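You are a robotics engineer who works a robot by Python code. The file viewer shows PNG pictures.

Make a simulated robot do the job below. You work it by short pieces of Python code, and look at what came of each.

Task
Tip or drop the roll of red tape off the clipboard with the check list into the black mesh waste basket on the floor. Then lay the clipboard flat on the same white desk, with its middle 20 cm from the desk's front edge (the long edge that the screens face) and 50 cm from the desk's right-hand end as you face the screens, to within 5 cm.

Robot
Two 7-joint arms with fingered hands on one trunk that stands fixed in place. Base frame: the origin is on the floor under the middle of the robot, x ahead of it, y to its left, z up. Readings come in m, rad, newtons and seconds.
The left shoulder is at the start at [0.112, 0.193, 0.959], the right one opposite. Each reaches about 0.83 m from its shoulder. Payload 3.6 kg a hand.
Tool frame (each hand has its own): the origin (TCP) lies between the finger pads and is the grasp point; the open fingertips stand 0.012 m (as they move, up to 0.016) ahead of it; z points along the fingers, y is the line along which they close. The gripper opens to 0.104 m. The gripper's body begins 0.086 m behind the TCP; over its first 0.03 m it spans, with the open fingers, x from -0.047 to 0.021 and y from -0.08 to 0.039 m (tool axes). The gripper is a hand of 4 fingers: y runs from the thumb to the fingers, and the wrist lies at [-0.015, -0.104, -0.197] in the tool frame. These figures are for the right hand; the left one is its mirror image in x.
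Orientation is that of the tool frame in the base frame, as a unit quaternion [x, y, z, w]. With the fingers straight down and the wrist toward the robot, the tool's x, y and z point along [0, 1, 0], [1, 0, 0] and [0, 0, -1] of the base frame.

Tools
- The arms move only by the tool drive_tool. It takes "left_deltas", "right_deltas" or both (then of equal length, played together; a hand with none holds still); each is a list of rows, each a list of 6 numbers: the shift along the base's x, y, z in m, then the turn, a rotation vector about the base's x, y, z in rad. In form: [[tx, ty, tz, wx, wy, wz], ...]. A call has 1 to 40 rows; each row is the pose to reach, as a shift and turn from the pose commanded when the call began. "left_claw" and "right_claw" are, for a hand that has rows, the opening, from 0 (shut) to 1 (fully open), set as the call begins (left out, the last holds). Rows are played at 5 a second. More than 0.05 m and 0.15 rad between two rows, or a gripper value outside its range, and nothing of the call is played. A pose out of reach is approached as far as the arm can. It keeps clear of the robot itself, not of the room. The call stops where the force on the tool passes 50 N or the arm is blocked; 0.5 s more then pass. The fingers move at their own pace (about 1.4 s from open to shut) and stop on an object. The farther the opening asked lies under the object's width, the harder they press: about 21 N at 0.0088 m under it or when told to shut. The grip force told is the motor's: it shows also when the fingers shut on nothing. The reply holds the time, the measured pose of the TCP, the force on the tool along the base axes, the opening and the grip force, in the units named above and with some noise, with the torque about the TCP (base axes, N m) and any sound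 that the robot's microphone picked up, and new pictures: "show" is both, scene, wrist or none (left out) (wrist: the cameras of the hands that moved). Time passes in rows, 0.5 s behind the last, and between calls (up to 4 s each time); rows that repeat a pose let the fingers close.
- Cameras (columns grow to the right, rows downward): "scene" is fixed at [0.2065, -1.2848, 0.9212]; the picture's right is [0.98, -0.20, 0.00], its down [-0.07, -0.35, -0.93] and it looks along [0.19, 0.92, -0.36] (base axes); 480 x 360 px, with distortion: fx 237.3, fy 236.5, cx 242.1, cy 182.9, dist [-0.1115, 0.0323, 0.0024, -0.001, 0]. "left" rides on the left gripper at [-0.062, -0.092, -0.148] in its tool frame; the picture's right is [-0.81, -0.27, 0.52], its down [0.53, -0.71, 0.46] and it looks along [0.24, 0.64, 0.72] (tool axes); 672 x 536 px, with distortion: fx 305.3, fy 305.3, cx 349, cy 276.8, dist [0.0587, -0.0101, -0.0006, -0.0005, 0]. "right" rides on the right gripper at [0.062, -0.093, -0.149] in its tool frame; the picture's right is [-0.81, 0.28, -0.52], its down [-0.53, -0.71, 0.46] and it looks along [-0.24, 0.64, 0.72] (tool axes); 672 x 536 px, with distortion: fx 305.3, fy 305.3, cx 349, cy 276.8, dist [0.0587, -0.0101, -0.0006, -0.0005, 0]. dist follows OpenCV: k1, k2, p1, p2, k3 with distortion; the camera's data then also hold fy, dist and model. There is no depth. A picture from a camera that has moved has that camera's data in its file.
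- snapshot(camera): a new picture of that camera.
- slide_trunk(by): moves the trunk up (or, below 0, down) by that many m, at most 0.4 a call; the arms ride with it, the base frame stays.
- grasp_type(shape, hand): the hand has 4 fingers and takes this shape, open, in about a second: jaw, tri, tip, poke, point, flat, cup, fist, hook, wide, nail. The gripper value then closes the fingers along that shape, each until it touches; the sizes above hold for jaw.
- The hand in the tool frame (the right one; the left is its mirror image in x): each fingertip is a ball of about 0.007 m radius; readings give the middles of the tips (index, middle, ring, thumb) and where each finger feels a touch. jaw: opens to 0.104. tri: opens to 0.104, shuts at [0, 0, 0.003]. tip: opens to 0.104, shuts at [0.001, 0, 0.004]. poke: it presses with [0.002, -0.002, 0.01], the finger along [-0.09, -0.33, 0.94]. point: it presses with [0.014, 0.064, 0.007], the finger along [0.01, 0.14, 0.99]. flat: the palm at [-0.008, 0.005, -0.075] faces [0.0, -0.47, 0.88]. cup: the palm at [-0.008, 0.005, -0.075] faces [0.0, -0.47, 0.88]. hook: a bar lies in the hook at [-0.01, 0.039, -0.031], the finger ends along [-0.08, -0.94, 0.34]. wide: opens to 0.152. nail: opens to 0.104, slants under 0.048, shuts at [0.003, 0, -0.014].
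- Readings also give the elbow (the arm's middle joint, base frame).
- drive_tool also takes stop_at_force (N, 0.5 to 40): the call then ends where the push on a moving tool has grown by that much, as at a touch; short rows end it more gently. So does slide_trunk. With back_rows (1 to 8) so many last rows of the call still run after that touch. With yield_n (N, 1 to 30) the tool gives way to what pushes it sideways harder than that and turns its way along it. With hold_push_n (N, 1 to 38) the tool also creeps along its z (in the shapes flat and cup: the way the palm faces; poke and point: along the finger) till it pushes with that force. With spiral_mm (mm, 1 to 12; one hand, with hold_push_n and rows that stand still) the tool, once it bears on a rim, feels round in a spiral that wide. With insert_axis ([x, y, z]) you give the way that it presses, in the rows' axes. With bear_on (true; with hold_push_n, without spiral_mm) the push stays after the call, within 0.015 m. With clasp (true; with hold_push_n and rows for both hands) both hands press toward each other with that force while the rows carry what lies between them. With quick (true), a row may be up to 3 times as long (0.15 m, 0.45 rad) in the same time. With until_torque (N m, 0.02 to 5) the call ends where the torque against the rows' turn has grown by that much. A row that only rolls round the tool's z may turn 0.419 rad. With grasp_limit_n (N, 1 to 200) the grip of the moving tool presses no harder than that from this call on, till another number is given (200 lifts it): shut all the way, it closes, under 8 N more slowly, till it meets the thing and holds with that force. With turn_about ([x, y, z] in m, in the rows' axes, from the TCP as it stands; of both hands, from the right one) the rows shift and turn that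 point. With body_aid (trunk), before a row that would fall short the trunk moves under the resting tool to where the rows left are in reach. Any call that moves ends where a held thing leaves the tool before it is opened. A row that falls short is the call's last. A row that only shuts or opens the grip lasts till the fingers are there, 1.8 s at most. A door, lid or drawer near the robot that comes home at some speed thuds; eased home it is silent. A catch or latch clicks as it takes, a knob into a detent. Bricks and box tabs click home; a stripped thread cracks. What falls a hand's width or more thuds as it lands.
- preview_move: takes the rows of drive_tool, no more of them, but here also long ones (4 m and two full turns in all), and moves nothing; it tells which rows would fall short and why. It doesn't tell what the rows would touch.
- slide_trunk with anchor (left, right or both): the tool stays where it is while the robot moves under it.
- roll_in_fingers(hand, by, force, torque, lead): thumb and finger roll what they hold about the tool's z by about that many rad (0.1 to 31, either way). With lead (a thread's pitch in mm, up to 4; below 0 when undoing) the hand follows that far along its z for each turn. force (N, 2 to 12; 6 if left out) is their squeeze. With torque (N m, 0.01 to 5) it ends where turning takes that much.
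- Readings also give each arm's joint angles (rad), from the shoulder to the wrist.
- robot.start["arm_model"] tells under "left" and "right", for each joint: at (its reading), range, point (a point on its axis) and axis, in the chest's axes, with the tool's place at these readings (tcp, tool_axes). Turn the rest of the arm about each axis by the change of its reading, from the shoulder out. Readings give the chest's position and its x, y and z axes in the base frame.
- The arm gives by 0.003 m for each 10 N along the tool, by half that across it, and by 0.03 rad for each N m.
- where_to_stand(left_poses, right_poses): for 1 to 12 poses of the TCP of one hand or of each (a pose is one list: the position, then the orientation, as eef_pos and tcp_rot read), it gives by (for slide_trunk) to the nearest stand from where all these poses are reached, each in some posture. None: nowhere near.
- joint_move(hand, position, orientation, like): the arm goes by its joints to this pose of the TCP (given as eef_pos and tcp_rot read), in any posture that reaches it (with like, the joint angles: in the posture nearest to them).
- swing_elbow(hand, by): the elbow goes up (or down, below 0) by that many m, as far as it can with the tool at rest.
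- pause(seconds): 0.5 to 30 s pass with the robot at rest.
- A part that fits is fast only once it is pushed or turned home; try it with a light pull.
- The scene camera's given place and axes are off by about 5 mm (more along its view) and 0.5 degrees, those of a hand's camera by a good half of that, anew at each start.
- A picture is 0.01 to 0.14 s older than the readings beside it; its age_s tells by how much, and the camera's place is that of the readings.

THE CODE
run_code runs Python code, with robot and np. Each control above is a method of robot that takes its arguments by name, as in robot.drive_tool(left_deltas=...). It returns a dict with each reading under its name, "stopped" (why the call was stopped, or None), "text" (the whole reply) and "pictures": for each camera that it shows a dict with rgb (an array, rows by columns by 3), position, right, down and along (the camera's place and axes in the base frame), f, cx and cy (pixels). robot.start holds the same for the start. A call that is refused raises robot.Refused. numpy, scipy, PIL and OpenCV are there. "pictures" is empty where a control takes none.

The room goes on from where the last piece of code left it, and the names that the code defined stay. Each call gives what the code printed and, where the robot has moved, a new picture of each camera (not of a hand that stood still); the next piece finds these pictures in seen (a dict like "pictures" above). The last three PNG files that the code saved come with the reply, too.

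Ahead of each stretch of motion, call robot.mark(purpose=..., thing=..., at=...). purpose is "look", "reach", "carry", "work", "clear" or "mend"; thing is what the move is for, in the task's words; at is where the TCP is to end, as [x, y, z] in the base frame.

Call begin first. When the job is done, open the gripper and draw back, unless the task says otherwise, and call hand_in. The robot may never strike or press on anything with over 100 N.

Request:
begin()

```text
The code runs in /workdir/runs/start0.
time: 0.0
left_eef_pos: [0.54, -0.0128, 0.9312]
left_tcp_rot: [0.707, 0.707, 0.0, 0.0]
left_contact_force: [-1.0, 0.2, 0.2]
left_wrist_torque: [0.0, -0.01, 0.03]
left_finger_gap: 0.1037
left_finger_force: 0.1
left_shape: jaw
left_fingertips: [[-0.0046, 0.0583, 0.0032], [0.0115, 0.0591, 0.0041], [0.0279, 0.0605, -0.0002], [0.0001, -0.0592, 0.0023]]
left_joint angles: [2.292, 0.262, -1.026, 1.831, 1.023, -2.011, 1.274]
left_elbow: [0.4177, 0.2472, 0.9812]
right_eef_pos: [0.3587, -0.4883, 1.02]
right_tcp_rot: [0.707, 0.707, 0.0, 0.001]
right_contact_force: [-0.4, -0.2, 0.0]
right_wrist_torque: [0.01, 0.02, -0.01]
right_finger_gap: 0.1036
right_finger_force: 0.1
right_shape: jaw
right_fingertips: [[0.006, 0.0582, 0.003], [-0.0111, 0.0591, 0.004], [-0.0277, 0.0583, -0.0008], [0.0004, -0.0587, 0.0027]]
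right_joint angles: [0.461, 1.494, 1.326, 1.758, 1.604, -2.011, 0.122]
right_elbow: [0.1189, -0.5063, 0.9596]
trunk travel left (down, up): [-0.189, 0.348]
chest position: [0.0963, -0.0004, 0.9724]
chest axes: [[0.7649, 0.0001, -0.6442], [-0.0002, 1.0, 0.0], [0.6442, 0.0001, 0.7649]]
at 0 s; pictures: scene, right, left
```

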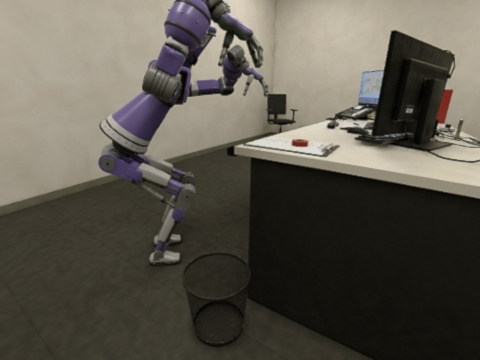

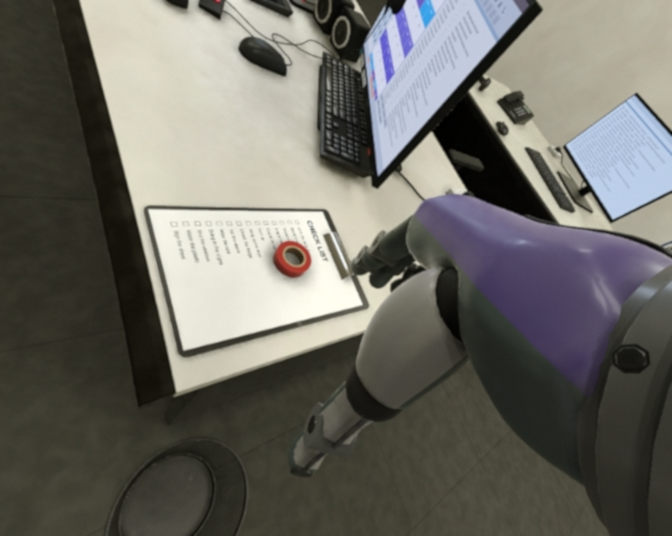

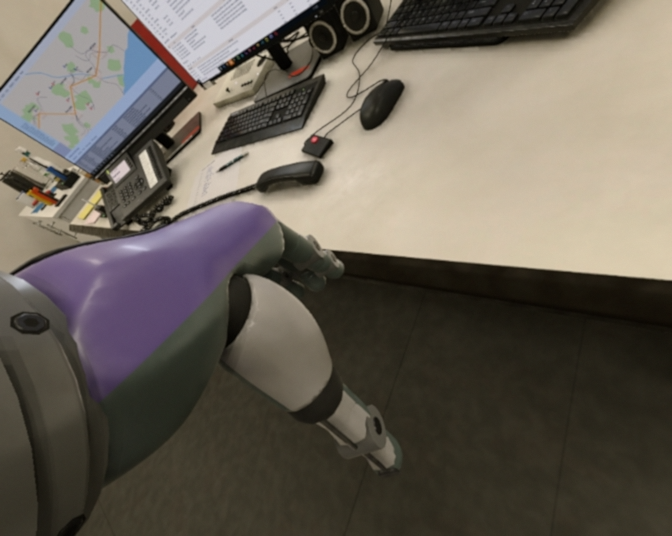

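```python
import cv2, json
from PIL import Image
st=robot.start
print(st.keys())
for k,p in st['pictures'].items():
    print(k,{kk:(vv if kk!='rgb' else vv.shape) for kk,vv in p.items()})
print(st['arm_model'])
for k,p in st['pictures'].items():
    im=Image.fromarray(p['rgb']); s=3 if k=='scene' else 2
    im.resize((im.width*s,im.height*s),Image.BICUBIC).save(f'{k}0.png')
import os; print(os.getcwd())
```

```text
dict_keys(['stopped', 'text', 'time', 'left_eef_pos', 'left_tcp_rot', 'left_contact_force', 'left_wrist_torque', 'left_finger_gap', 'left_finger_force', 'left_shape', 'left_fingertips', 'left_joint angles', 'left_elbow', 'right_eef_pos', 'right_tcp_rot', 'right_contact_force', 'right_wrist_torque', 'right_finger_gap', 'right_finger_force', 'right_shape', 'right_fingertips', 'right_joint angles', 'right_elbow', 'trunk travel left (down, up)', 'chest position', 'chest axes', 'pictures', 'arm_model'])
scene {'position': array([ 0.2065, -1.2848,  0.9212]), 'right': array([ 0.9797, -0.2007,  0.    ]), 'down': array([-0.0716, -0.3495, -0.9342]), 'along': array([ 0.1875,  0.9152, -0.3568]), 'f': 237.3, 'cx': 242.1, 'cy': 182.9, 'fy': 236.5, 'dist': array([-0.1115,  0.0323,  0.0024, -0.001 ,  0.    ]), 'model': 'radial', 'age_s': 0.016, 'rgb': (360, 480, 3)}
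right {'position': array([ 0.2659, -0.4264,  1.1685]), 'right': array([ 0.275 , -0.8096,  0.5186]), 'down': array([-0.7121, -0.534 , -0.4559]), 'along': array([ 0.646 , -0.2439, -0.7233]), 'f': 305.3, 'cx': 349.0, 'cy': 276.8, 'fy': 305.3, 'dist': array([ 0.0587, -0.0101, -0.0006, -0.0005,  0.    ]), 'model': 'radial', 'age_s': 0.028, 'rgb': (536, 672, 3)}
left {'position': array([ 0.4452, -0.0754,  1.079 ]), 'right': array([-0.2743, -0.8113, -0.5164]), 'down': array([-0.7132,  0.5318, -0.4568]), 'along': array([ 0.6452,  0.243 , -0.7244]), 'f': 305.3, 'cx': 349.0, 'cy': 276.8, 'fy': 305.3, 'dist': array([ 0.0587, -0.0101, -0.0006, -0.0005,  0.    ]), 'model': 'radial', 'age_s': 0.017, 'rgb': (536, 672, 3)}
{'left': {'at': [2.29144, 0.26215, -1.02695, 1.83033, 1.02241, -2.0101, 1.27322], 'range': [[-1.15192, 2.96706], [-0.40143, 2.56563], [-2.56563, 2.56563], [0.03491, 2.51327], [-2.86234, 2.86234], [-2.00713, 2.00713], [-3.00197, 3.00197]], 'point': [[0.02, 0.1246, 0.0], [0.02, 0.1926, 0.0], [0.0879, 0.2169, 0.0597], [0.2413, 0.2494, 0.2144], [0.2278, 0.1708, 0.269], [0.1582, 0.0013, 0.3383], [0.2118, 0.0013, 0.326]], 'axis': [[0.0, -1.0, 0.0], [-0.6598, 0.0, 0.7514], [-0.7257, -0.2592, -0.6373], [0.6654, -0.4997, -0.5545], [0.3551, 0.8653, -0.3537], [-0.2134, -0.2933, -0.9319], [-0.9747, -0.0002, 0.2233]], 'slides': [False, False, False, False, False, False, False], 'tcp': [0.3652, -0.0137, 0.2547], 'tool_axes': [[-0.0002, 1.0, -0.0001], [0.765, 0.0002, 0.6441], [0.6441, 0.0001, -0.765]]}, 'right': {'at': [0.46042, 1.49365, 1.3261, 1.75807, 1.60448, -2.0101, 0.1227], 'range': [[-1.15192, 2.96706], [-0.40143, 2.56563], [-2.56563, 2.56563], [0.03491, 2.51327], [-2.86234, 2.86234], [-2.00713, 2.00713], [-3.00197, 3.00197]], 'point': [[0.02, -0.1246, 0.0], [0.02, -0.1926,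 0.0], [0.0232, -0.2859, -0.0065], [0.0245, -0.5059, 0.0069], [0.0045, -0.5245, 0.0996], [-0.0377, -0.5026, 0.2895], [0.0159, -0.5026, 0.2773]], 'axis': [[0.0, -1.0, 0.0], [-0.8959, 0.0, -0.4443], [0.0343, -0.997, -0.0691], [-0.9765, -0.0187, -0.2146], [-0.2154, 0.1121, 0.9701], [0.0269, -0.9923, 0.1206], [0.9751, -0.0005, -0.2219]], 'slides': [False, False, False, False, False, False, False], 'tcp': [0.1694, -0.4877, 0.2062], 'tool_axes': [[0.0003, 1.0, -0.0012], [0.764, 0.0006, 0.6452], [0.6452, -0.0011, -0.764]]}}
/workdir/runs/start0
at 0 s; pictures: scene0.png, right0.png, left0.png
```

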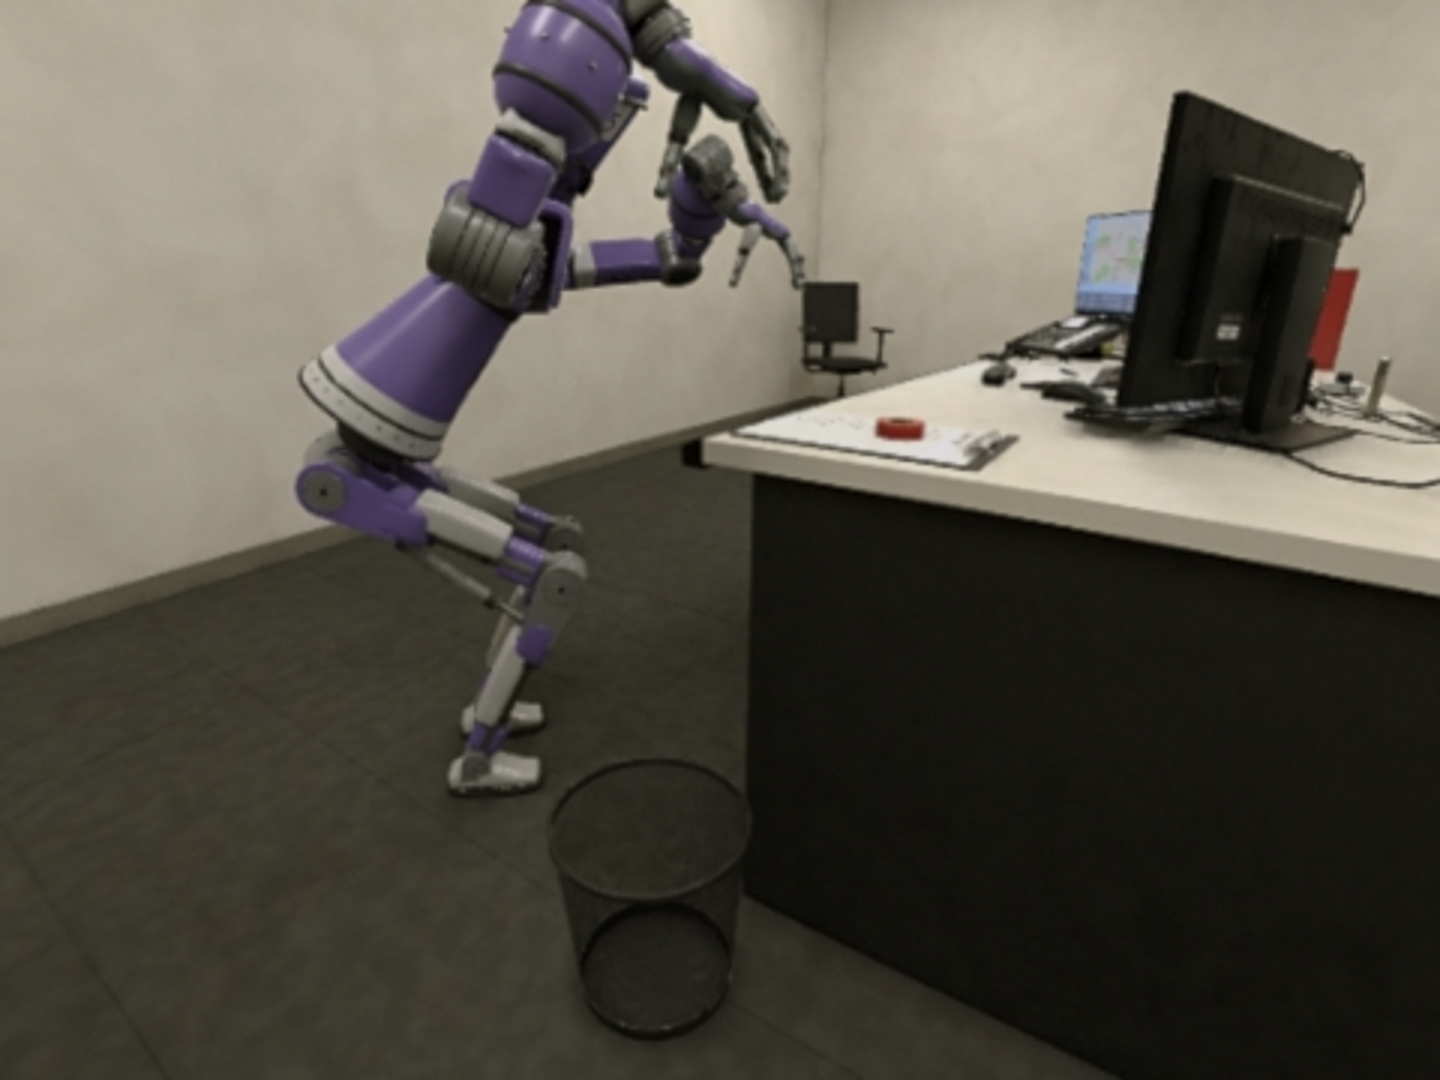

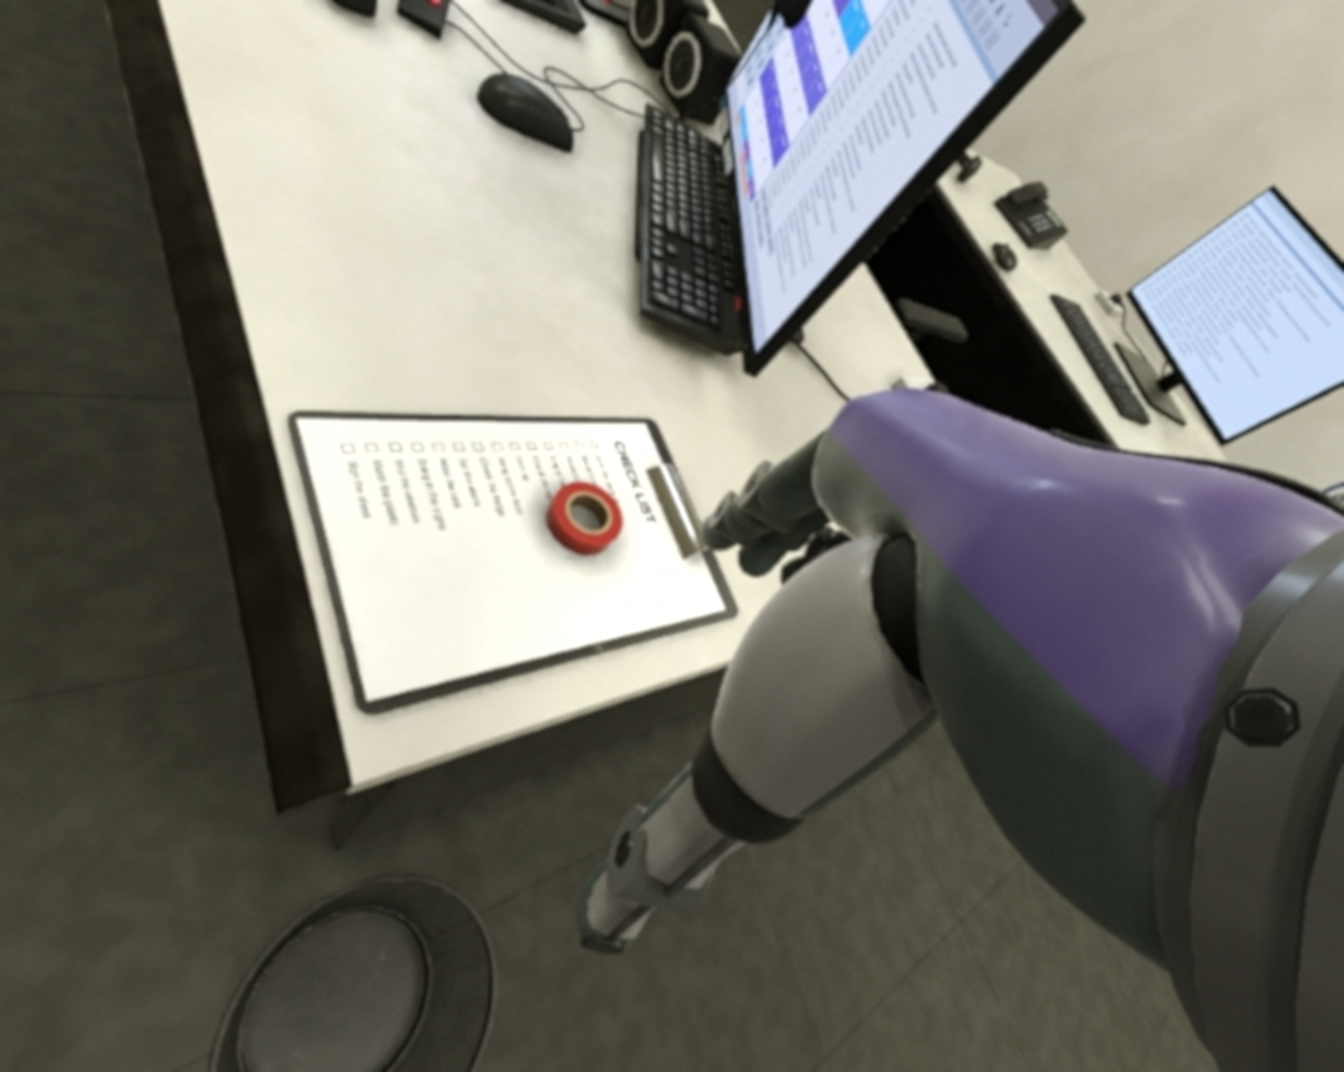

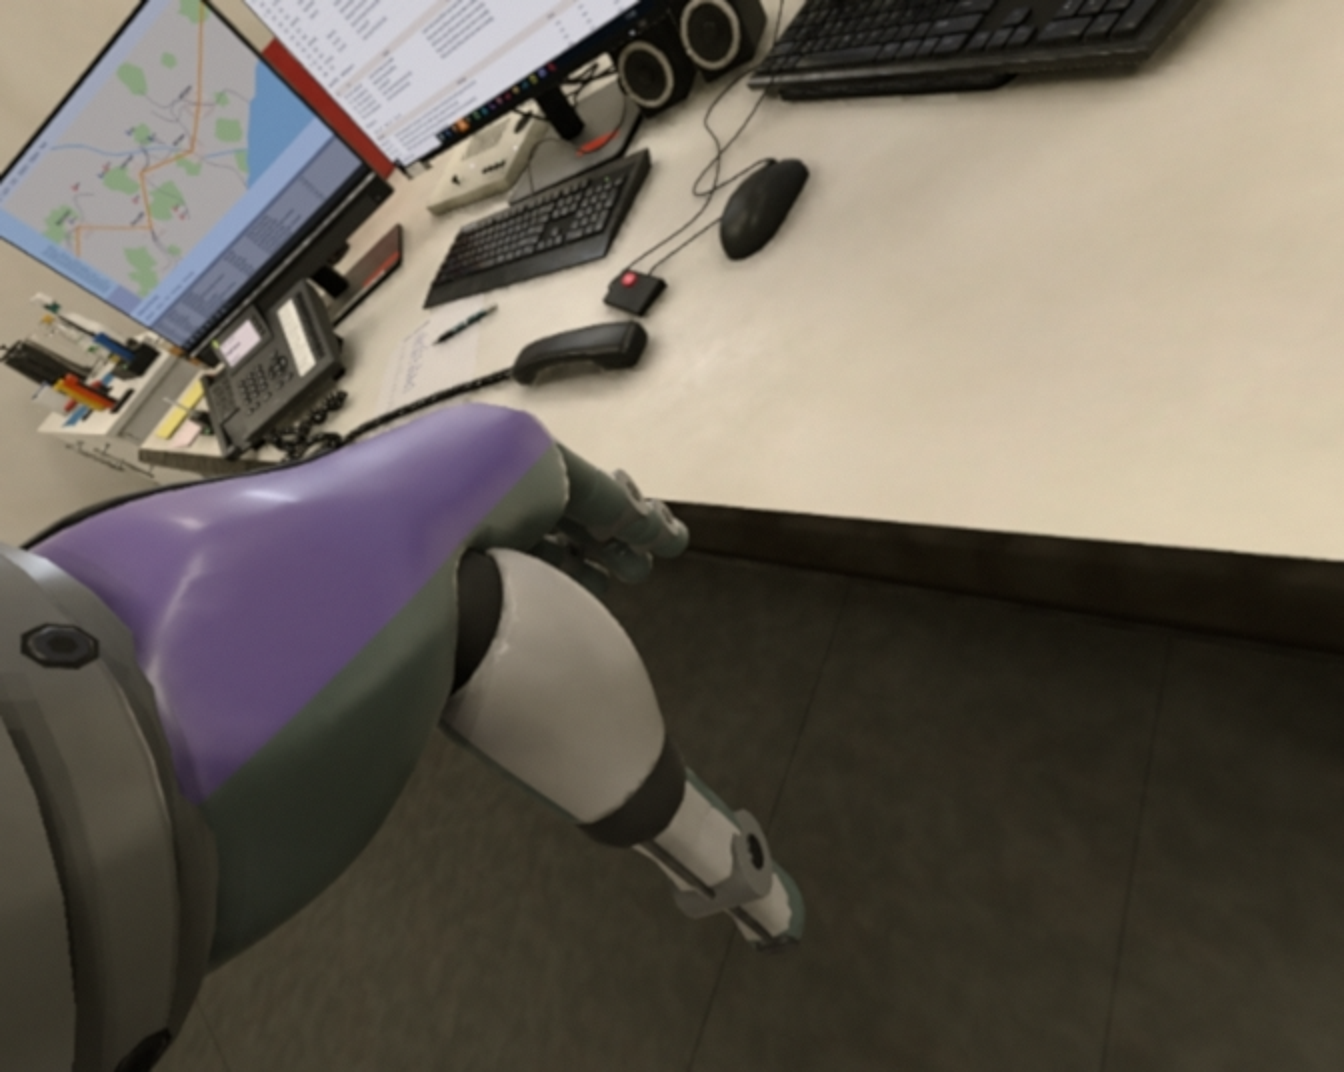

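```python
from scipy.spatial.transform import Rotation as Rot
def KD(p):
    return np.array([[p['f'],0,p['cx']],[0,p.get('fy',p['f']),p['cy']],[0,0,1.]]), np.array(p['dist'],float)
def ray(p,u,v):
    K,D=KD(p)
    n=cv2.undistortPointsIter(np.array([[[u,v]]],float),K,D,None,None,(cv2.TERM_CRITERIA_COUNT|cv2.TERM_CRITERIA_EPS,100,1e-9))[0,0]
    d=n[0]*np.array(p['right'])+n[1]*np.array(p['down'])+np.array(p['along'])
    return np.array(p['position']),d/np.linalg.norm(d)
def onz(p,u,v,z):
    o,d=ray(p,u,v); return o+d*(z-o[2])/d[2]
def proj(p,X):
    K,D=KD(p); X=np.atleast_2d(X)-p['position']
    c=np.stack([X@p['right'],X@p['down'],X@p['along']],1)
    return cv2.projectPoints(c,np.zeros(3),np.zeros(3),K,D)[0][:,0]
def tri(*obs):
    A=np.zeros((3,3));b=np.zeros(3);rs=[]
    for p,u,v in obs:
        o,d=ray(p,u,v);M=np.eye(3)-np.outer(d,d);A+=M;b+=M@o;rs.append((o,M))
    X=np.linalg.solve(A,b)
    return X,[float(np.linalg.norm(M@(X-o))) for o,M in rs]
def crop(p,x0,y0,x1,y1,s,name,pts=None,grid=10,gamma=1.0):
    rgb=p['rgb'] if isinstance(p,dict) else p
    im=rgb[y0:y1,x0:x1]
    if gamma!=1: im=(255*(im/255.)**gamma).astype(np.uint8)
    im=cv2.resize(im,None,fx=s,fy=s,interpolation=cv2.INTER_CUBIC).copy()
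    if grid:
        for x in range((x0+grid-1)//grid*grid,x1,grid):
            X=int((x-x0+.5)*s); cv2.line(im,(X,0),(X,8),(0,255,255),1); 
            if x%(grid*2)==0: cv2.putText(im,str(x),(X-12,22),0,.4,(0,200,255),1)
        for y in range((y0+grid-1)//grid*grid,y1,grid):
            Y=int((y-y0+.5)*s); cv2.line(im,(0,Y),(8,Y),(0,255,255),1)
            if y%(grid*2)==0: cv2.putText(im,str(y),(10,Y+4),0,.4,(0,200,255),1)
    if pts is not None:
        for u,v in pts:
            cv2.circle(im,(int((u-x0+.5)*s),int((v-y0+.5)*s)),3,(0,255,0),-1)
    Image.fromarray(im).save(name)
P0=st['pictures']
crop(P0['scene'],220,110,360,180,10,'a.png',gamma=0.8)
crop(P0['right'],110,180,390,430,5,'b.png',gamma=0.8)
crop(P0['scene'],165,235,275,355,9,'c.png',gamma=0.6)
```

```text
at 0 s; pictures: a.png, b.png, c.png
```

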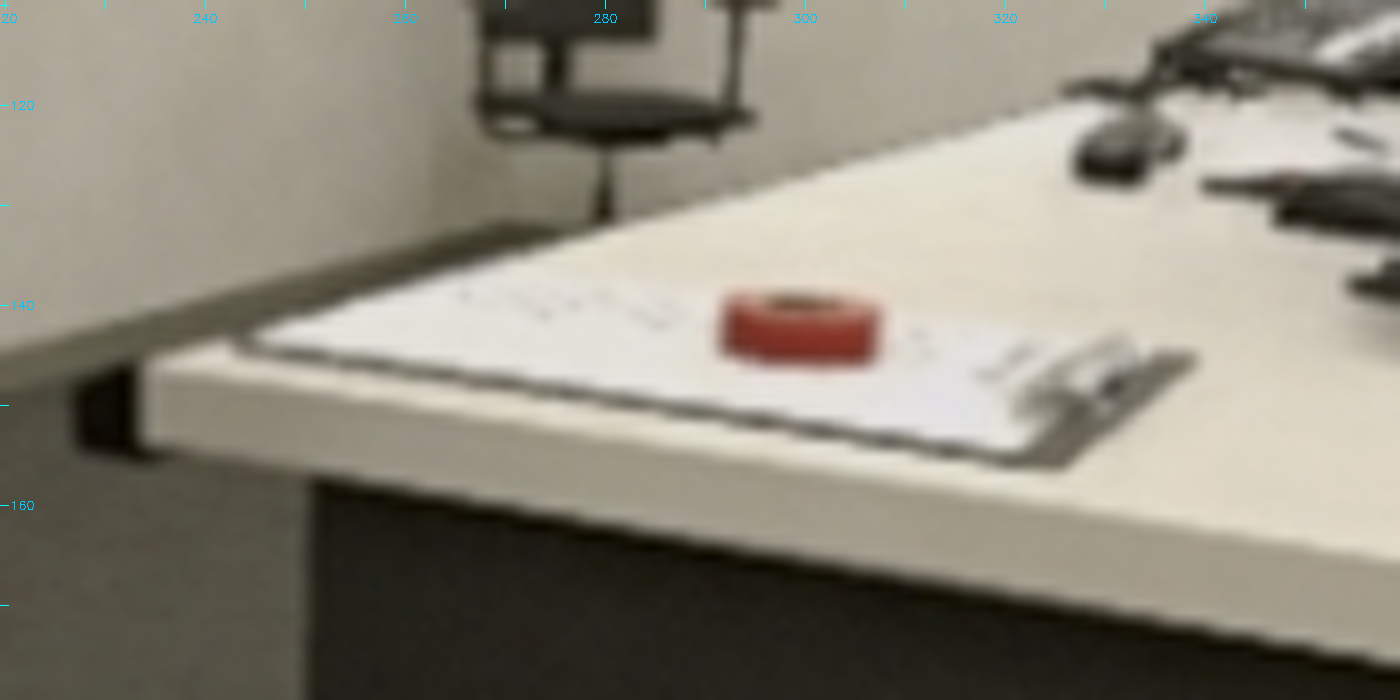

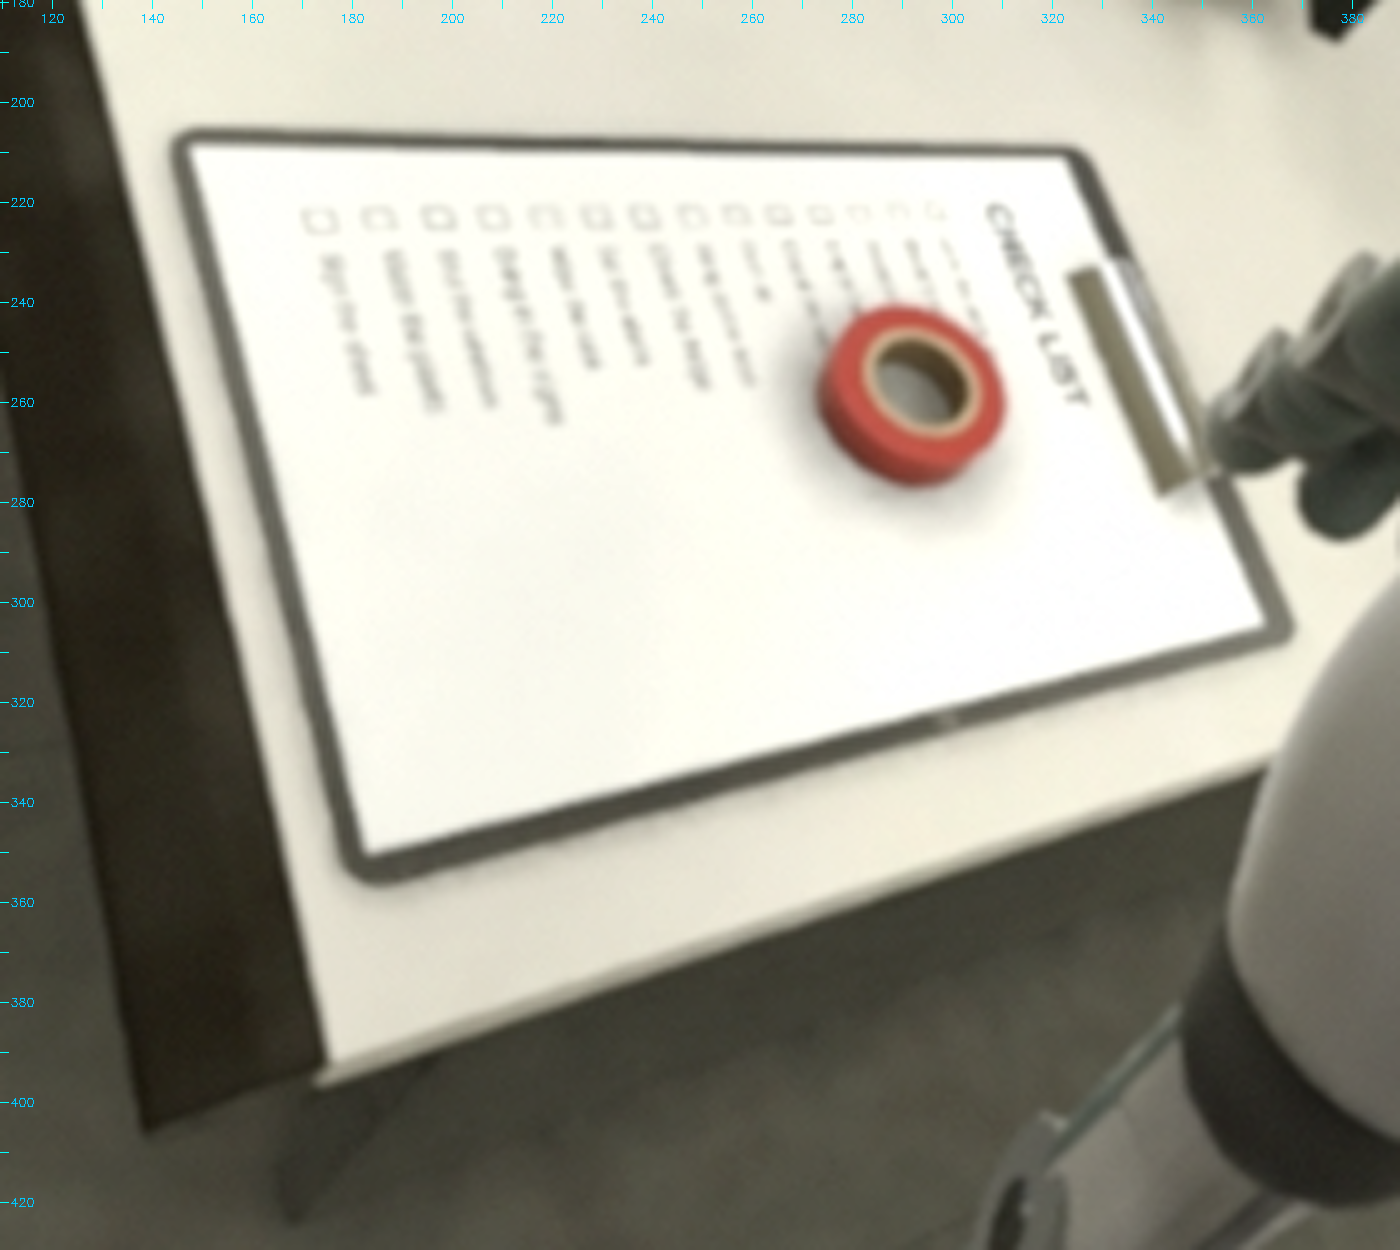

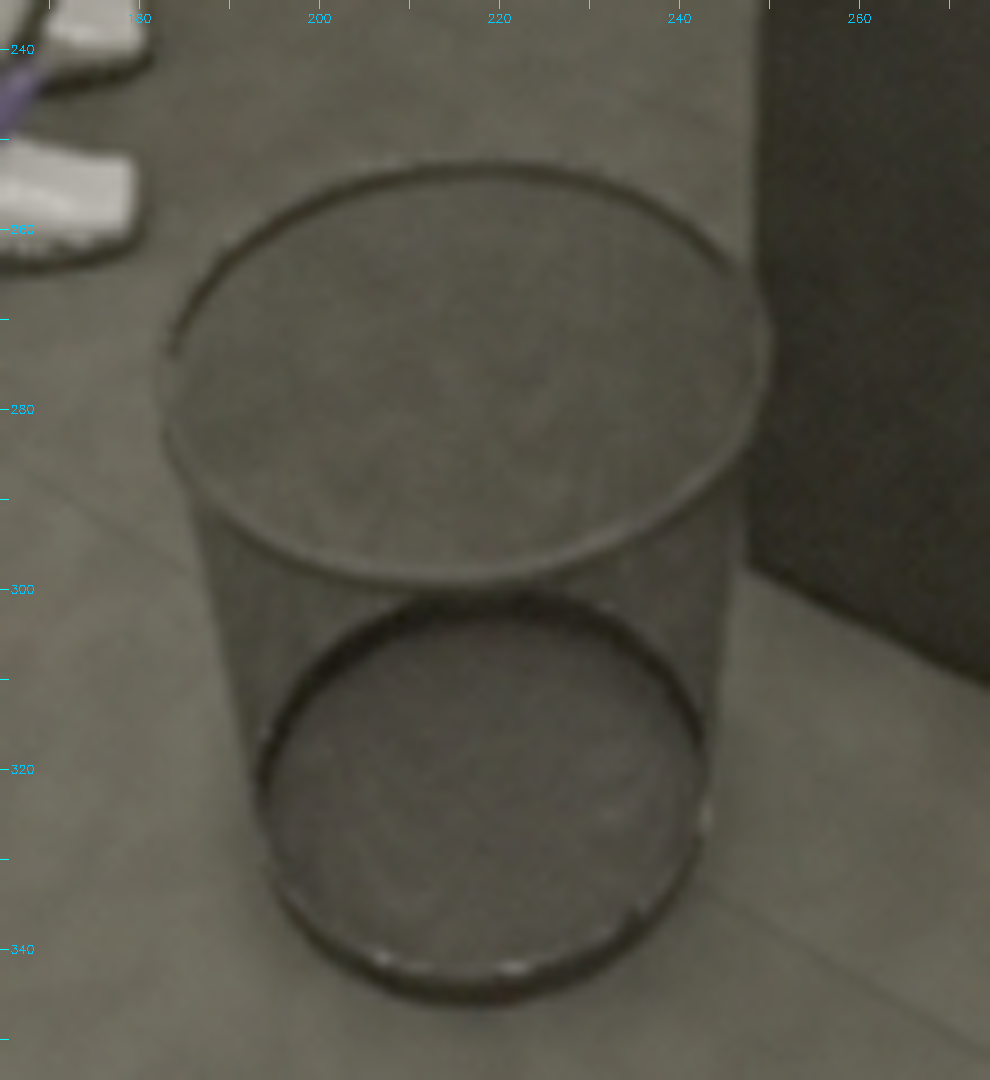

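```python
np.set_printoptions(precision=4,suppress=True)
S,Rr,L=P0['scene'],P0['right'],P0['left']
print('desk corner top',tri((S,233.5,145.3),(Rr,174.6,392.5)))
print('desk corner bottom',tri((S,233.8,153.8),(Rr,172.3,396.5)))
print('strip corner top',tri((S,227,148.5),(Rr,138,406)))
print('strip corner bot',tri((S,227,154.5),(Rr,138,406)))
print('cb near right',tri((S,242.5,144),(Rr,179,357)))
print('cb far right',tri((S,326,156),(Rr,369.5,307)))
print('cb far left',tri((S,339.5,145),(Rr,326,209)))
print('tape top',tri((S,299.6,139.6),(Rr,293.5,256)))
print('mouse', tri((Rr,262,55),(L,382,104)))
print('basket bottom centre scene',onz(S,218,322,0.005))
for z in (0.74,0.75,0.76,0.77):
    print(z,[onz(Rr,u,v,z) for u,v in [(143,205),(326,209),(369.5,307),(179,357)]])
```

```text
desk corner top (array([ 0.3499, -0.4229,  0.7382]), [0.0005111592796972192, 0.0005111592796971631])
desk corner bottom (array([ 0.351 , -0.4231,  0.7056]), [0.00016072772401489661, 0.00016072772401477616])
strip corner top (array([ 0.3277, -0.3986,  0.7215]), [0.0013970785462471221, 0.0013970785462470488])
strip corner bot (array([ 0.3292, -0.3969,  0.6976]), [0.00034883764436414695, 0.0003488376443640821])
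cb near right (array([ 0.3872, -0.4035,  0.7374]), [0.0014269332620982058, 0.0014269332620982682])
cb far right (array([ 0.6128, -0.6316,  0.7383]), [0.0012189513251345252, 0.0012189513251347891])
cb far left (array([ 0.7714, -0.4676,  0.7369]), [0.003616446771731746, 0.0036164467717318084])
tape top (array([ 0.5997, -0.4577,  0.759 ]), [0.0014786585587958814, 0.0014786585587958664])
mouse (array([ 1.0664, -0.1604,  0.7588]), [0.001971849830856022, 0.0019718498308560956])
basket bottom centre scene [ 0.2474 -0.5681  0.005 ]
0.74 [array([ 0.5464, -0.2433,  0.74  ]), array([ 0.7732, -0.4685,  0.74  ]), array([ 0.6129, -0.6314,  0.74  ]), array([ 0.385 , -0.4034,  0.74  ])]
0.75 [array([ 0.5399, -0.2476,  0.75  ]), array([ 0.7613, -0.4675,  0.75  ]), array([ 0.6048, -0.6267,  0.75  ]), array([ 0.3823, -0.404 ,  0.75  ])]
0.76 [array([ 0.5333, -0.2519,  0.76  ]), array([ 0.7495, -0.4665,  0.76  ]), array([ 0.5967, -0.6219,  0.76  ]), array([ 0.3795, -0.4045,  0.76  ])]
0.77 [array([ 0.5268, -0.2562,  0.77  ]), array([ 0.7377, -0.4656,  0.77  ]), array([ 0.5886, -0.6171,  0.77  ]), array([ 0.3767, -0.4051,  0.77  ])]
at 0 s; pictures: none, as the robot has not moved
```

```python
def avgshot(cam,n=6):
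    ps=[robot.snapshot(camera=cam)['pictures'][cam] for _ in range(n)]
    p=dict(ps[-1]); p['rgb']=np.mean([q['rgb'] for q in ps],0).round().astype(np.uint8)
    for k in ('position','right','down','along'): p[k]=np.mean([q[k] for q in ps],0)
    return p
S,Rr,L=avgshot('scene'),avgshot('right'),avgshot('left')
ZD=0.735
# desk edges from the pictures
fe=[onz(Rr,u,v,ZD) for u,v in [(174.6,392.5),(155,300),(130.6,200),(79.5,0)]]+[onz(L,u,v,ZD) for u,v in [(330,249.5),(500,263.5),(671,279.5)]]
print(np.array(fe))
se=[onz(Rr,u,v,ZD) for u,v in [(174.6,392.5),(260,363),(364,330)]]
print(np.array(se))
C0=np.array([0.350,-0.423,ZD]); th=np.radians(45)
def frame(th): return np.array([np.cos(th),np.sin(th),0]),np.array([np.sin(th),-np.cos(th),0])
A,B=frame(th)
def W(a,b,z=ZD): 
    X=C0+a*A+b*B; X=X.copy(); X[2]=z; return X
def AB(X): d=np.array(X)[:2]-C0[:2]; return np.array([d@A[:2],d@B[:2]])
def topdown(p,z,a0=-0.1,a1=0.9,b0=-0.1,b1=0.7,res=0.001,name='td.png',boxes=()):
    aa=np.arange(a1,a0,-res); bb=np.arange(b1,b0,-res)
    Ag,Bg=np.meshgrid(aa,bb)
    X=C0[None]+Ag.reshape(-1,1)*A+Bg.reshape(-1,1)*B; X[:,2]=z
    c=(X-p['position']); cz=c@p['along']; x=c@p['right']/cz; y=c@p['down']/cz
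    k1,k2,p1,p2,k3=p['dist']; r2=x*x+y*y; g=1+k1*r2+k2*r2*r2
    u=(x*g+2*p1*x*y+p2*(r2+2*x*x))*p['f']+p['cx']; v=(y*g+p1*(r2+2*y*y)+2*p2*x*y)*p.get('fy',p['f'])+p['cy']
    bad=(cz<0.02)|(r2>3); u[bad]=-10; v[bad]=-10
    im=cv2.remap(p['rgb'],u.reshape(Ag.shape).astype(np.float32),v.reshape(Ag.shape).astype(np.float32),cv2.INTER_CUBIC)
    raw=im.copy()
    px=lambda a,b:(int(round((a1-a)/res)),int(round((b1-b)/res)))
    for a in np.arange(np.ceil(a0*10)/10,a1,0.1):
        cv2.line(im,px(a,b0),px(a,b1),(0,160,255),1); cv2.putText(im,f'{a:.1f}',(px(a,b0)[0]+2,im.shape[0]-5),0,.45,(0,255,255),1)
    for b in np.arange(np.ceil(b0*10)/10,b1,0.1):
        cv2.line(im,px(a0,b),px(a1,b),(0,160,255),1); cv2.putText(im,f'{b:.1f}',(2,px(a0,b)[1]-3),0,.45,(0,255,255),1)
    for (aa0,aa1,bb0,bb1) in boxes: cv2.rectangle(im,px(aa0,bb0),px(aa1,bb1),(0,200,0),1)
    if name: Image.fromarray(im).save(name)
    return raw
topdown(Rr,ZD,name='a.png',boxes=[(0.386,0.614,0.04,0.36)])
topdown(L,ZD,a0=0.1,a1=1.1,name='b.png',boxes=[(0.386,0.614,0.04,0.36)])
crop(Rr,90,410,270,536,6,'c.png',gamma=0.6)
```

```text
[[ 0.35   -0.4228  0.735 ]
 [ 0.4353 -0.3383  0.735 ]
 [ 0.5463 -0.2264  0.735 ]
 [ 0.8461  0.0729  0.735 ]
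 [ 0.8285  0.0545  0.735 ]
 [ 0.64   -0.1387  0.735 ]
 [ 0.5451 -0.2322  0.735 ]]
[[ 0.35   -0.4228  0.735 ]
 [ 0.425  -0.4955  0.735 ]
 [ 0.5647 -0.6364  0.735 ]]
at 0 s; pictures: a.png, b.png, c.png
```

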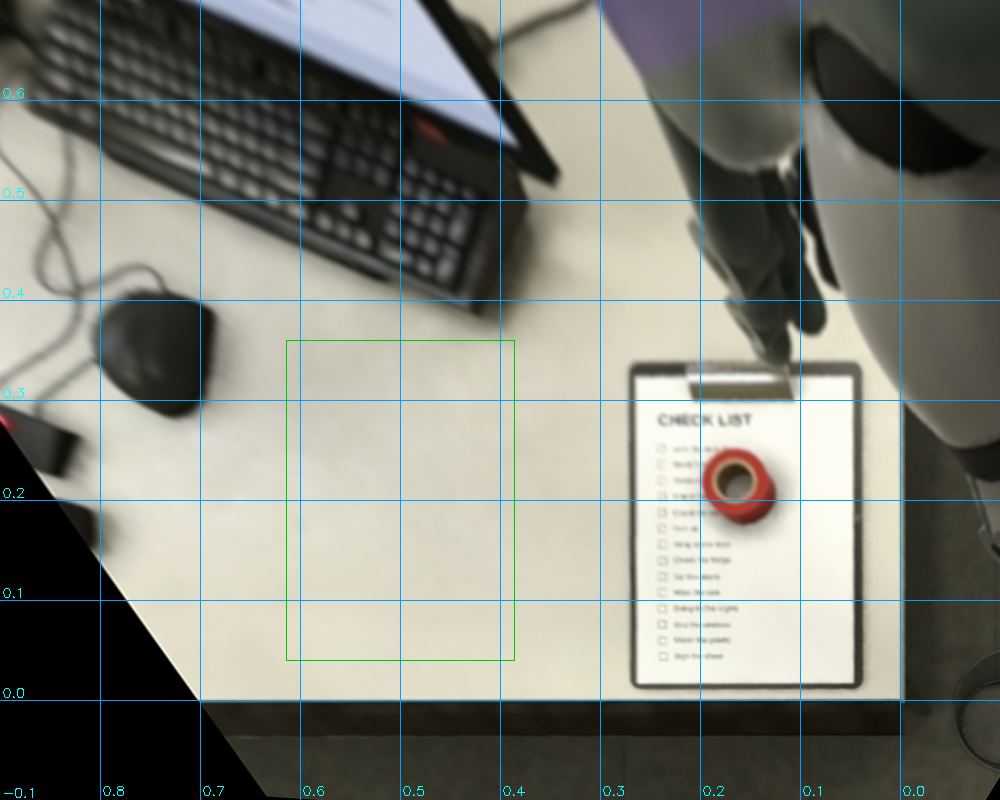

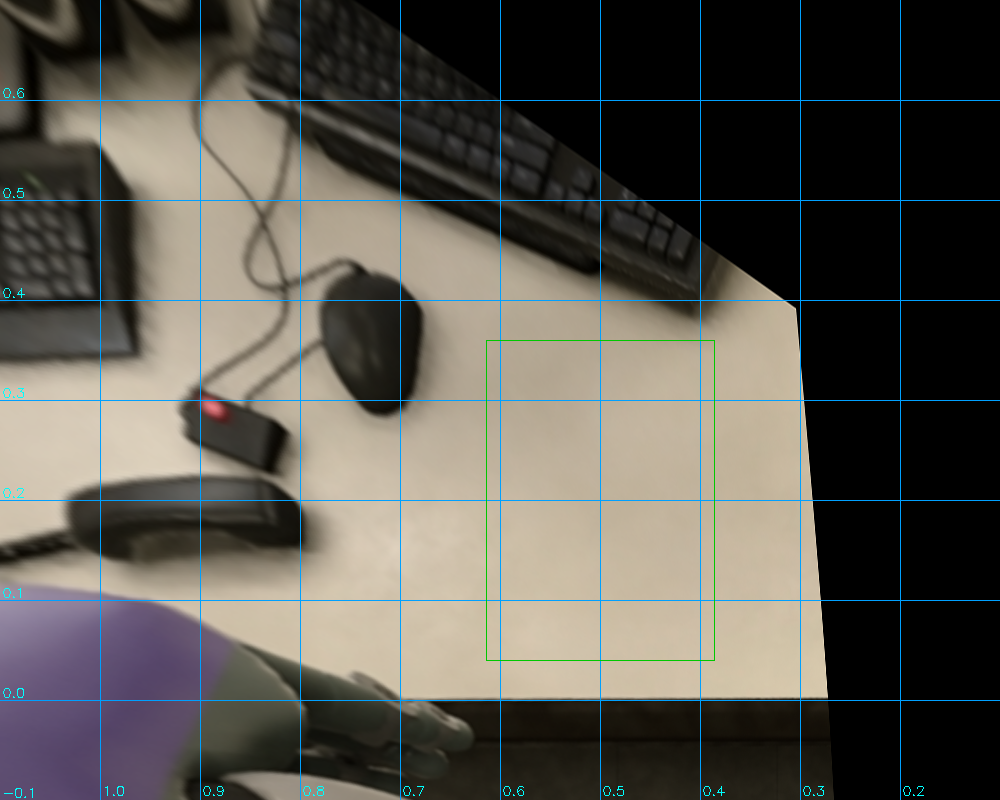

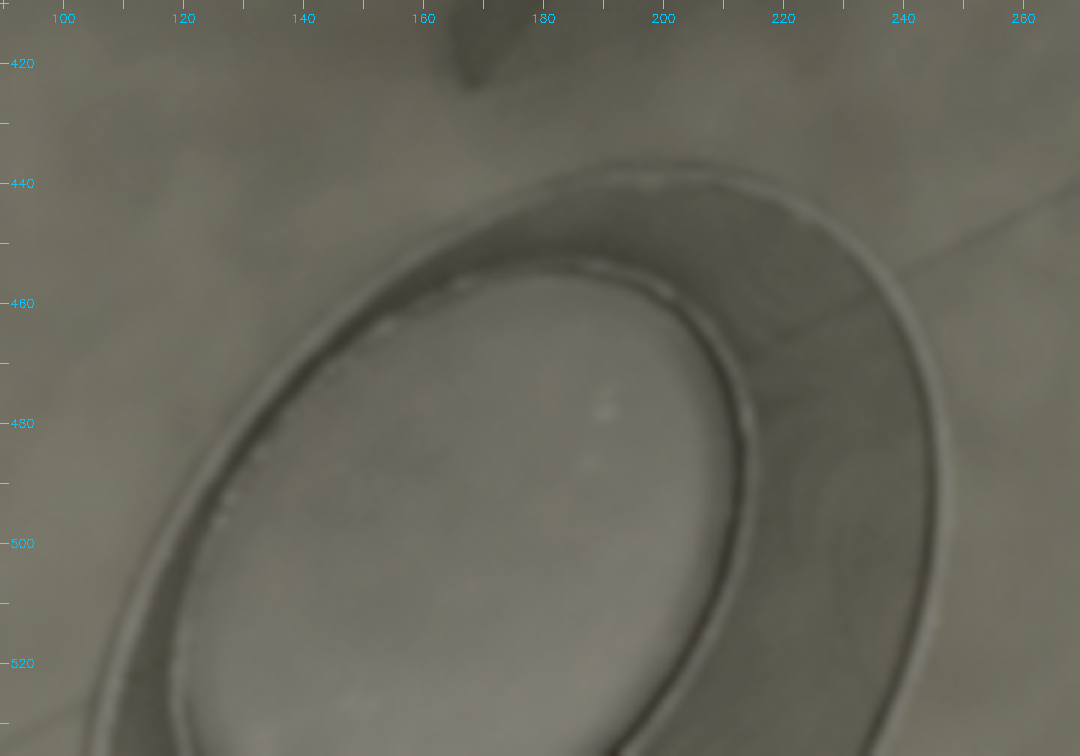

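```python
from scipy.optimize import least_squares
rimS=[(218,253.5),(200,256.8),(190,264),(183.7,274),(184,285),(193,293.5),(215,298.5),(232,294.5),(245,285),(250,273),(245,264),(234,256.5)]
rimR=[(198,438.5),(223,445),(238,459),(246,490),(240,520),(234,535),(106,535),(117,500),(140,469),(165,449)]
def res(x):
    r=[]
    for p,pts in ((S,rimS),(Rr,rimR)):
        for u,v in pts: r.append(np.linalg.norm(onz(p,u,v,x[2])[:2]-x[:2])-x[3])
    return r
f=least_squares(res,[0.247,-0.568,0.28,0.12]); print('rim',f.x,np.std(f.fun)); BK=f.x
# tape: red mask
def redmask(p):
    r=p['rgb'].astype(int); return (r[...,0]-r[...,1]>45)&(r[...,0]-r[...,2]>45)
def tapefit(views,x0,z0=0.739):
    obs=[]
    for p,box in views:
        im=p['rgb'].astype(np.float32); 
        big=cv2.resize(im[box[1]:box[3],box[0]:box[2]],None,fx=6,fy=6,interpolation=cv2.INTER_CUBIC)
        d=big[...,0]-big[...,1]; m=(d>0.5*np.percentile(d[d>20],70)).astype(np.uint8)
        cs,_=cv2.findContours(m,cv2.RETR_EXTERNAL,cv2.CHAIN_APPROX_NONE)
        pts=np.concatenate([c[:,0] for c in cs if cv2.contourArea(c)>200]).astype(float)
        pts=(pts+.5)/6-.5+[box[0],box[1]]
        obs.append((p,pts))
    ang=np.linspace(0,2*np.pi,24,endpoint=False); Dn=np.stack([np.cos(ang),np.sin(ang)],1)
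    t=np.linspace(0,2*np.pi,120)
    def res(x):
        r=[]
        for p,pts in obs:
            c=np.stack([x[0]+x[2]*np.cos(t),x[1]+x[2]*np.sin(t),0*t],1)
            q=proj(p,np.concatenate([c+[0,0,x[3]],c+[0,0,x[4]]]))
            r+=list((q@Dn.T).max(0)-(pts@Dn.T).max(0))
        return r
    f=least_squares(res,x0,x_scale=0.001); return f.x,np.std(f.fun)
print(tapefit([(Rr,(265,230,320,285)),(S,(285,132,315,152))],[0.6,-0.458,0.03,0.739,0.759]))
def Rdown(yaw,pitch=0,roll=0):
    R0=Rot.from_matrix(np.array([[0,1,0],[1,0,0],[0,0,-1.]]).T)
    return Rot.from_euler('z',yaw,degrees=True)*Rot.from_euler('y',-pitch,degrees=True)*Rot.from_euler('x',roll,degrees=True)*R0
cur_p=np.array(st['right_eef_pos']); cur_R=Rot.from_quat(st['right_tcp_rot'])
def row(p,R,p0,R0): return list(np.array(p)-p0)+list((R*R0.inv()).as_rotvec())
r=robot.preview_move(right_deltas=[row([0.6,-0.458,0.82],Rdown(-15),cur_p,cur_R),row([0.6,-0.458,0.756],Rdown(-15),cur_p,cur_R)])
print(r)
```

```text
rim [ 0.254  -0.5694  0.279   0.125 ] 0.002464705868544662
(array([ 0.6028, -0.459 ,  0.0303,  0.7425,  0.7587]), np.float64(0.7269110781293978))
{'stopped': None, 'text': 'every row is in reach\nright fingertips at the last pose, as now bent (base frame): [[0.658, -0.467, 0.753], [0.654, -0.483, 0.752], [0.65, -0.5, 0.756], [0.543, -0.442, 0.754]]', 'every row is in reach': '', 'right fingertips at the last pose, as now bent (base frame)': [[0.658, -0.467, 0.753], [0.654, -0.483, 0.752], [0.65, -0.5, 0.756], [0.543, -0.442, 0.754]], 'pictures': {}}
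at 0 s; pictures: scene
```

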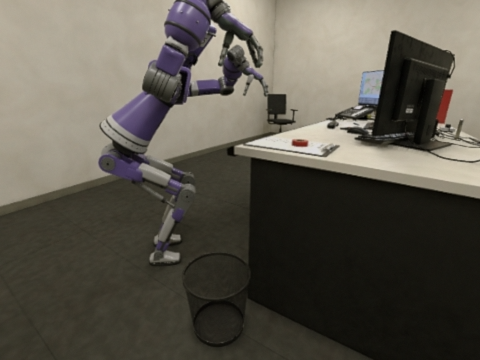

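```python
AM=st['arm_model']['right']
def fk(q,r=st,M=AM):
    Rc=np.array(r['chest axes']).T; pc=np.array(r['chest position'])
    T=np.eye(4); pts=[]
    for i in range(7):
        ax=np.array(M['axis'][i]); pt=np.array(M['point'][i]); ax=ax/np.linalg.norm(ax)
        pts.append(T[:3,:3]@pt+T[:3,3])
        Ri=Rot.from_rotvec(ax*(q[i]-M['at'][i])).as_matrix(); Ti=np.eye(4); Ti[:3,:3]=Ri; Ti[:3,3]=pt-Ri@pt
        T=T@Ti
    tcp=T[:3,:3]@np.array(M['tcp'])+T[:3,3]; Rt=T[:3,:3]@np.array(M['tool_axes']).T
    return pc+Rc@tcp,Rot.from_matrix(Rc@Rt),np.array([pc+Rc@p for p in pts])
q0=np.array(st['right_joint angles']); print(fk(q0)[0],fk(q0)[2])
lo,hi=np.array(AM['range']).T
def ik(p,R,qs,r=st):
    def res(q):
        pp,RR,_=fk(q,r); return np.r_[(pp-p)*10,(RR*R.inv()).as_rotvec()*2,0.02*(q-qs)]
    f=least_squares(res,np.clip(qs,lo+1e-3,hi-1e-3),bounds=(lo,hi)); pp,RR,pts=fk(f.x,r)
    return f.x,np.linalg.norm(pp-p),pts
def follow(ways,q,p0,R0,n=6):
    from scipy.spatial.transform import Slerp
    for p,R in ways:
        sl=Slerp([0,1],Rot.concatenate([R0,R]))
        for t in np.linspace(0,1,n+1)[1:]:
            q,e,pts=ik(p0+(np.array(p)-p0)*t,sl(t),q)
        print(np.array(p),'q',q.round(2),'err %.4f'%e,'elbow',pts[3].round(3),AB(pts[3]).round(2),'wrist',pts[5].round(3),AB(pts[5]).round(2))
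        p0,R0=np.array(p),R
    return q
TP=np.array([0.602,-0.459,0.756])
ways=[([0.602,-0.459,0.83],Rdown(-20)),(TP,Rdown(-20)),([0.59,-0.465,0.82],Rdown(-20)),([0.42,-0.59,0.82],Rdown(-40)),([0.28,-0.60,0.72],Rdown(-55)),([0.254,-0.572,0.42],Rdown(-60)),
      ([0.26,-0.58,0.75],Rdown(-45)),([0.38,-0.50,0.83],Rdown(-20)),(W(0.125,0.12,0.80),Rdown(-10)),(W(0.125,0.12,0.75),Rdown(-10)),(W(0.472,0.135,0.75),Rdown(-10))]
follow(ways,q0,cur_p,cur_R)
r=robot.preview_move(right_deltas=[row(p,R,cur_p,cur_R) for p,R in ways]); print(r['text'])
```

```text
[ 0.3586 -0.4882  1.0211] [[ 0.1116 -0.125   0.9595]
 [ 0.1116 -0.193   0.9595]
 [ 0.1099 -0.2863  0.9525]
 [ 0.1196 -0.5063  0.962 ]
 [ 0.164  -0.5249  1.0458]
 [ 0.254  -0.5029  1.2183]
 [ 0.2871 -0.5029  1.1744]]
[ 0.602 -0.459  0.83 ] q [-0.15  1.89  0.87  1.59  1.37 -1.05  0.72] err 0.0000 elbow [ 0.213 -0.483  1.023] [-0.14 -0.05] wrist [ 0.499 -0.437  1.027] [0.09 0.12]
[ 0.602 -0.459  0.756] q [-0.29  1.88  0.81  1.61  1.26 -0.88  0.83] err 0.0000 elbow [ 0.218 -0.484  1.006] [-0.14 -0.05] wrist [ 0.499 -0.437  0.953] [0.09 0.12]
[ 0.59  -0.465  0.82 ] q [-0.14  1.83  0.87  1.63  1.34 -1.05  0.72] err 0.0000 elbow [ 0.201 -0.489  1.013] [-0.15 -0.06] wrist [ 0.487 -0.443  1.017] [0.08 0.11]
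[ 0.42 -0.59  0.82] q [-0.01  1.24  1.15  1.84  1.04 -1.5   0.59] err 0.0000 elbow [ 0.071 -0.497  0.894] [-0.25 -0.14] wrist [ 0.33  -0.534  1.017] [-0.09  0.06]
[ 0.28 -0.6   0.72] q [-0.13  0.73  1.23  2.11  0.81 -1.47  0.61] err 0.0000 elbow [-0.04  -0.422  0.808] [-0.28 -0.28] wrist [ 0.208 -0.523  0.917] [-0.17 -0.03]
[ 0.254 -0.572  0.42 ] q [ 0.12  0.35  0.66  1.61  0.25 -0.77  0.63] err 0.0000 elbow [-0.026 -0.317  0.707] [-0.19 -0.34] wrist [ 0.189 -0.489  0.617] [-0.16 -0.07]
[ 0.26 -0.58  0.75] q [-0.27  0.69  1.41  2.18  1.02 -1.44  0.45] err 0.0000 elbow [-0.068 -0.414  0.83 ] [-0.29 -0.3 ] wrist [ 0.175 -0.517  0.947] [-0.19 -0.06]
[ 0.38 -0.5   0.83] q [-0.21  1.11  1.4   2.15  1.28 -1.5   0.42] err 0.0000 elbow [ 0.024 -0.485  0.886] [-0.27 -0.19] wrist [ 0.277 -0.478  1.027] [-0.09 -0.01]
[ 0.5232 -0.4195  0.8   ] q [-0.32  1.58  1.14  1.97  1.25 -1.15  0.65] err 0.0000 elbow [ 0.144 -0.505  0.965] [-0.2  -0.09] wrist [ 0.418 -0.416  0.997] [0.05 0.04]
[ 0.5232 -0.4195  0.75  ] q [-0.4   1.58  1.06  1.98  1.15 -1.01  0.71] err 0.0000 elbow [ 0.143 -0.505  0.959] [-0.2  -0.09] wrist [ 0.418 -0.416  0.947] [0.05 0.04]
[ 0.7792 -0.1847  0.75  ] q [-0.91  2.57  1.57  1.17  1.04 -1.01  0.92] err 0.0183 elbow [ 0.389 -0.338  0.949] [ 0.09 -0.03] wrist [ 0.643 -0.201  0.939] [0.36 0.05]
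right hand would fall short: row 11 (row 11: joint 2 at its end (1 is at the shoulder); short by 0.04 m and 0.0 rad; another posture of the arm reaches the last pose; with body_aid the robot looks for a place from which the rows are in reach)
right fingertips at the last pose, as now bent (base frame): [[0.837, -0.188, 0.747], [0.835, -0.205, 0.746], [0.833, -0.222, 0.75], [0.721, -0.174, 0.748]]
at 0 s; pictures: scene
```

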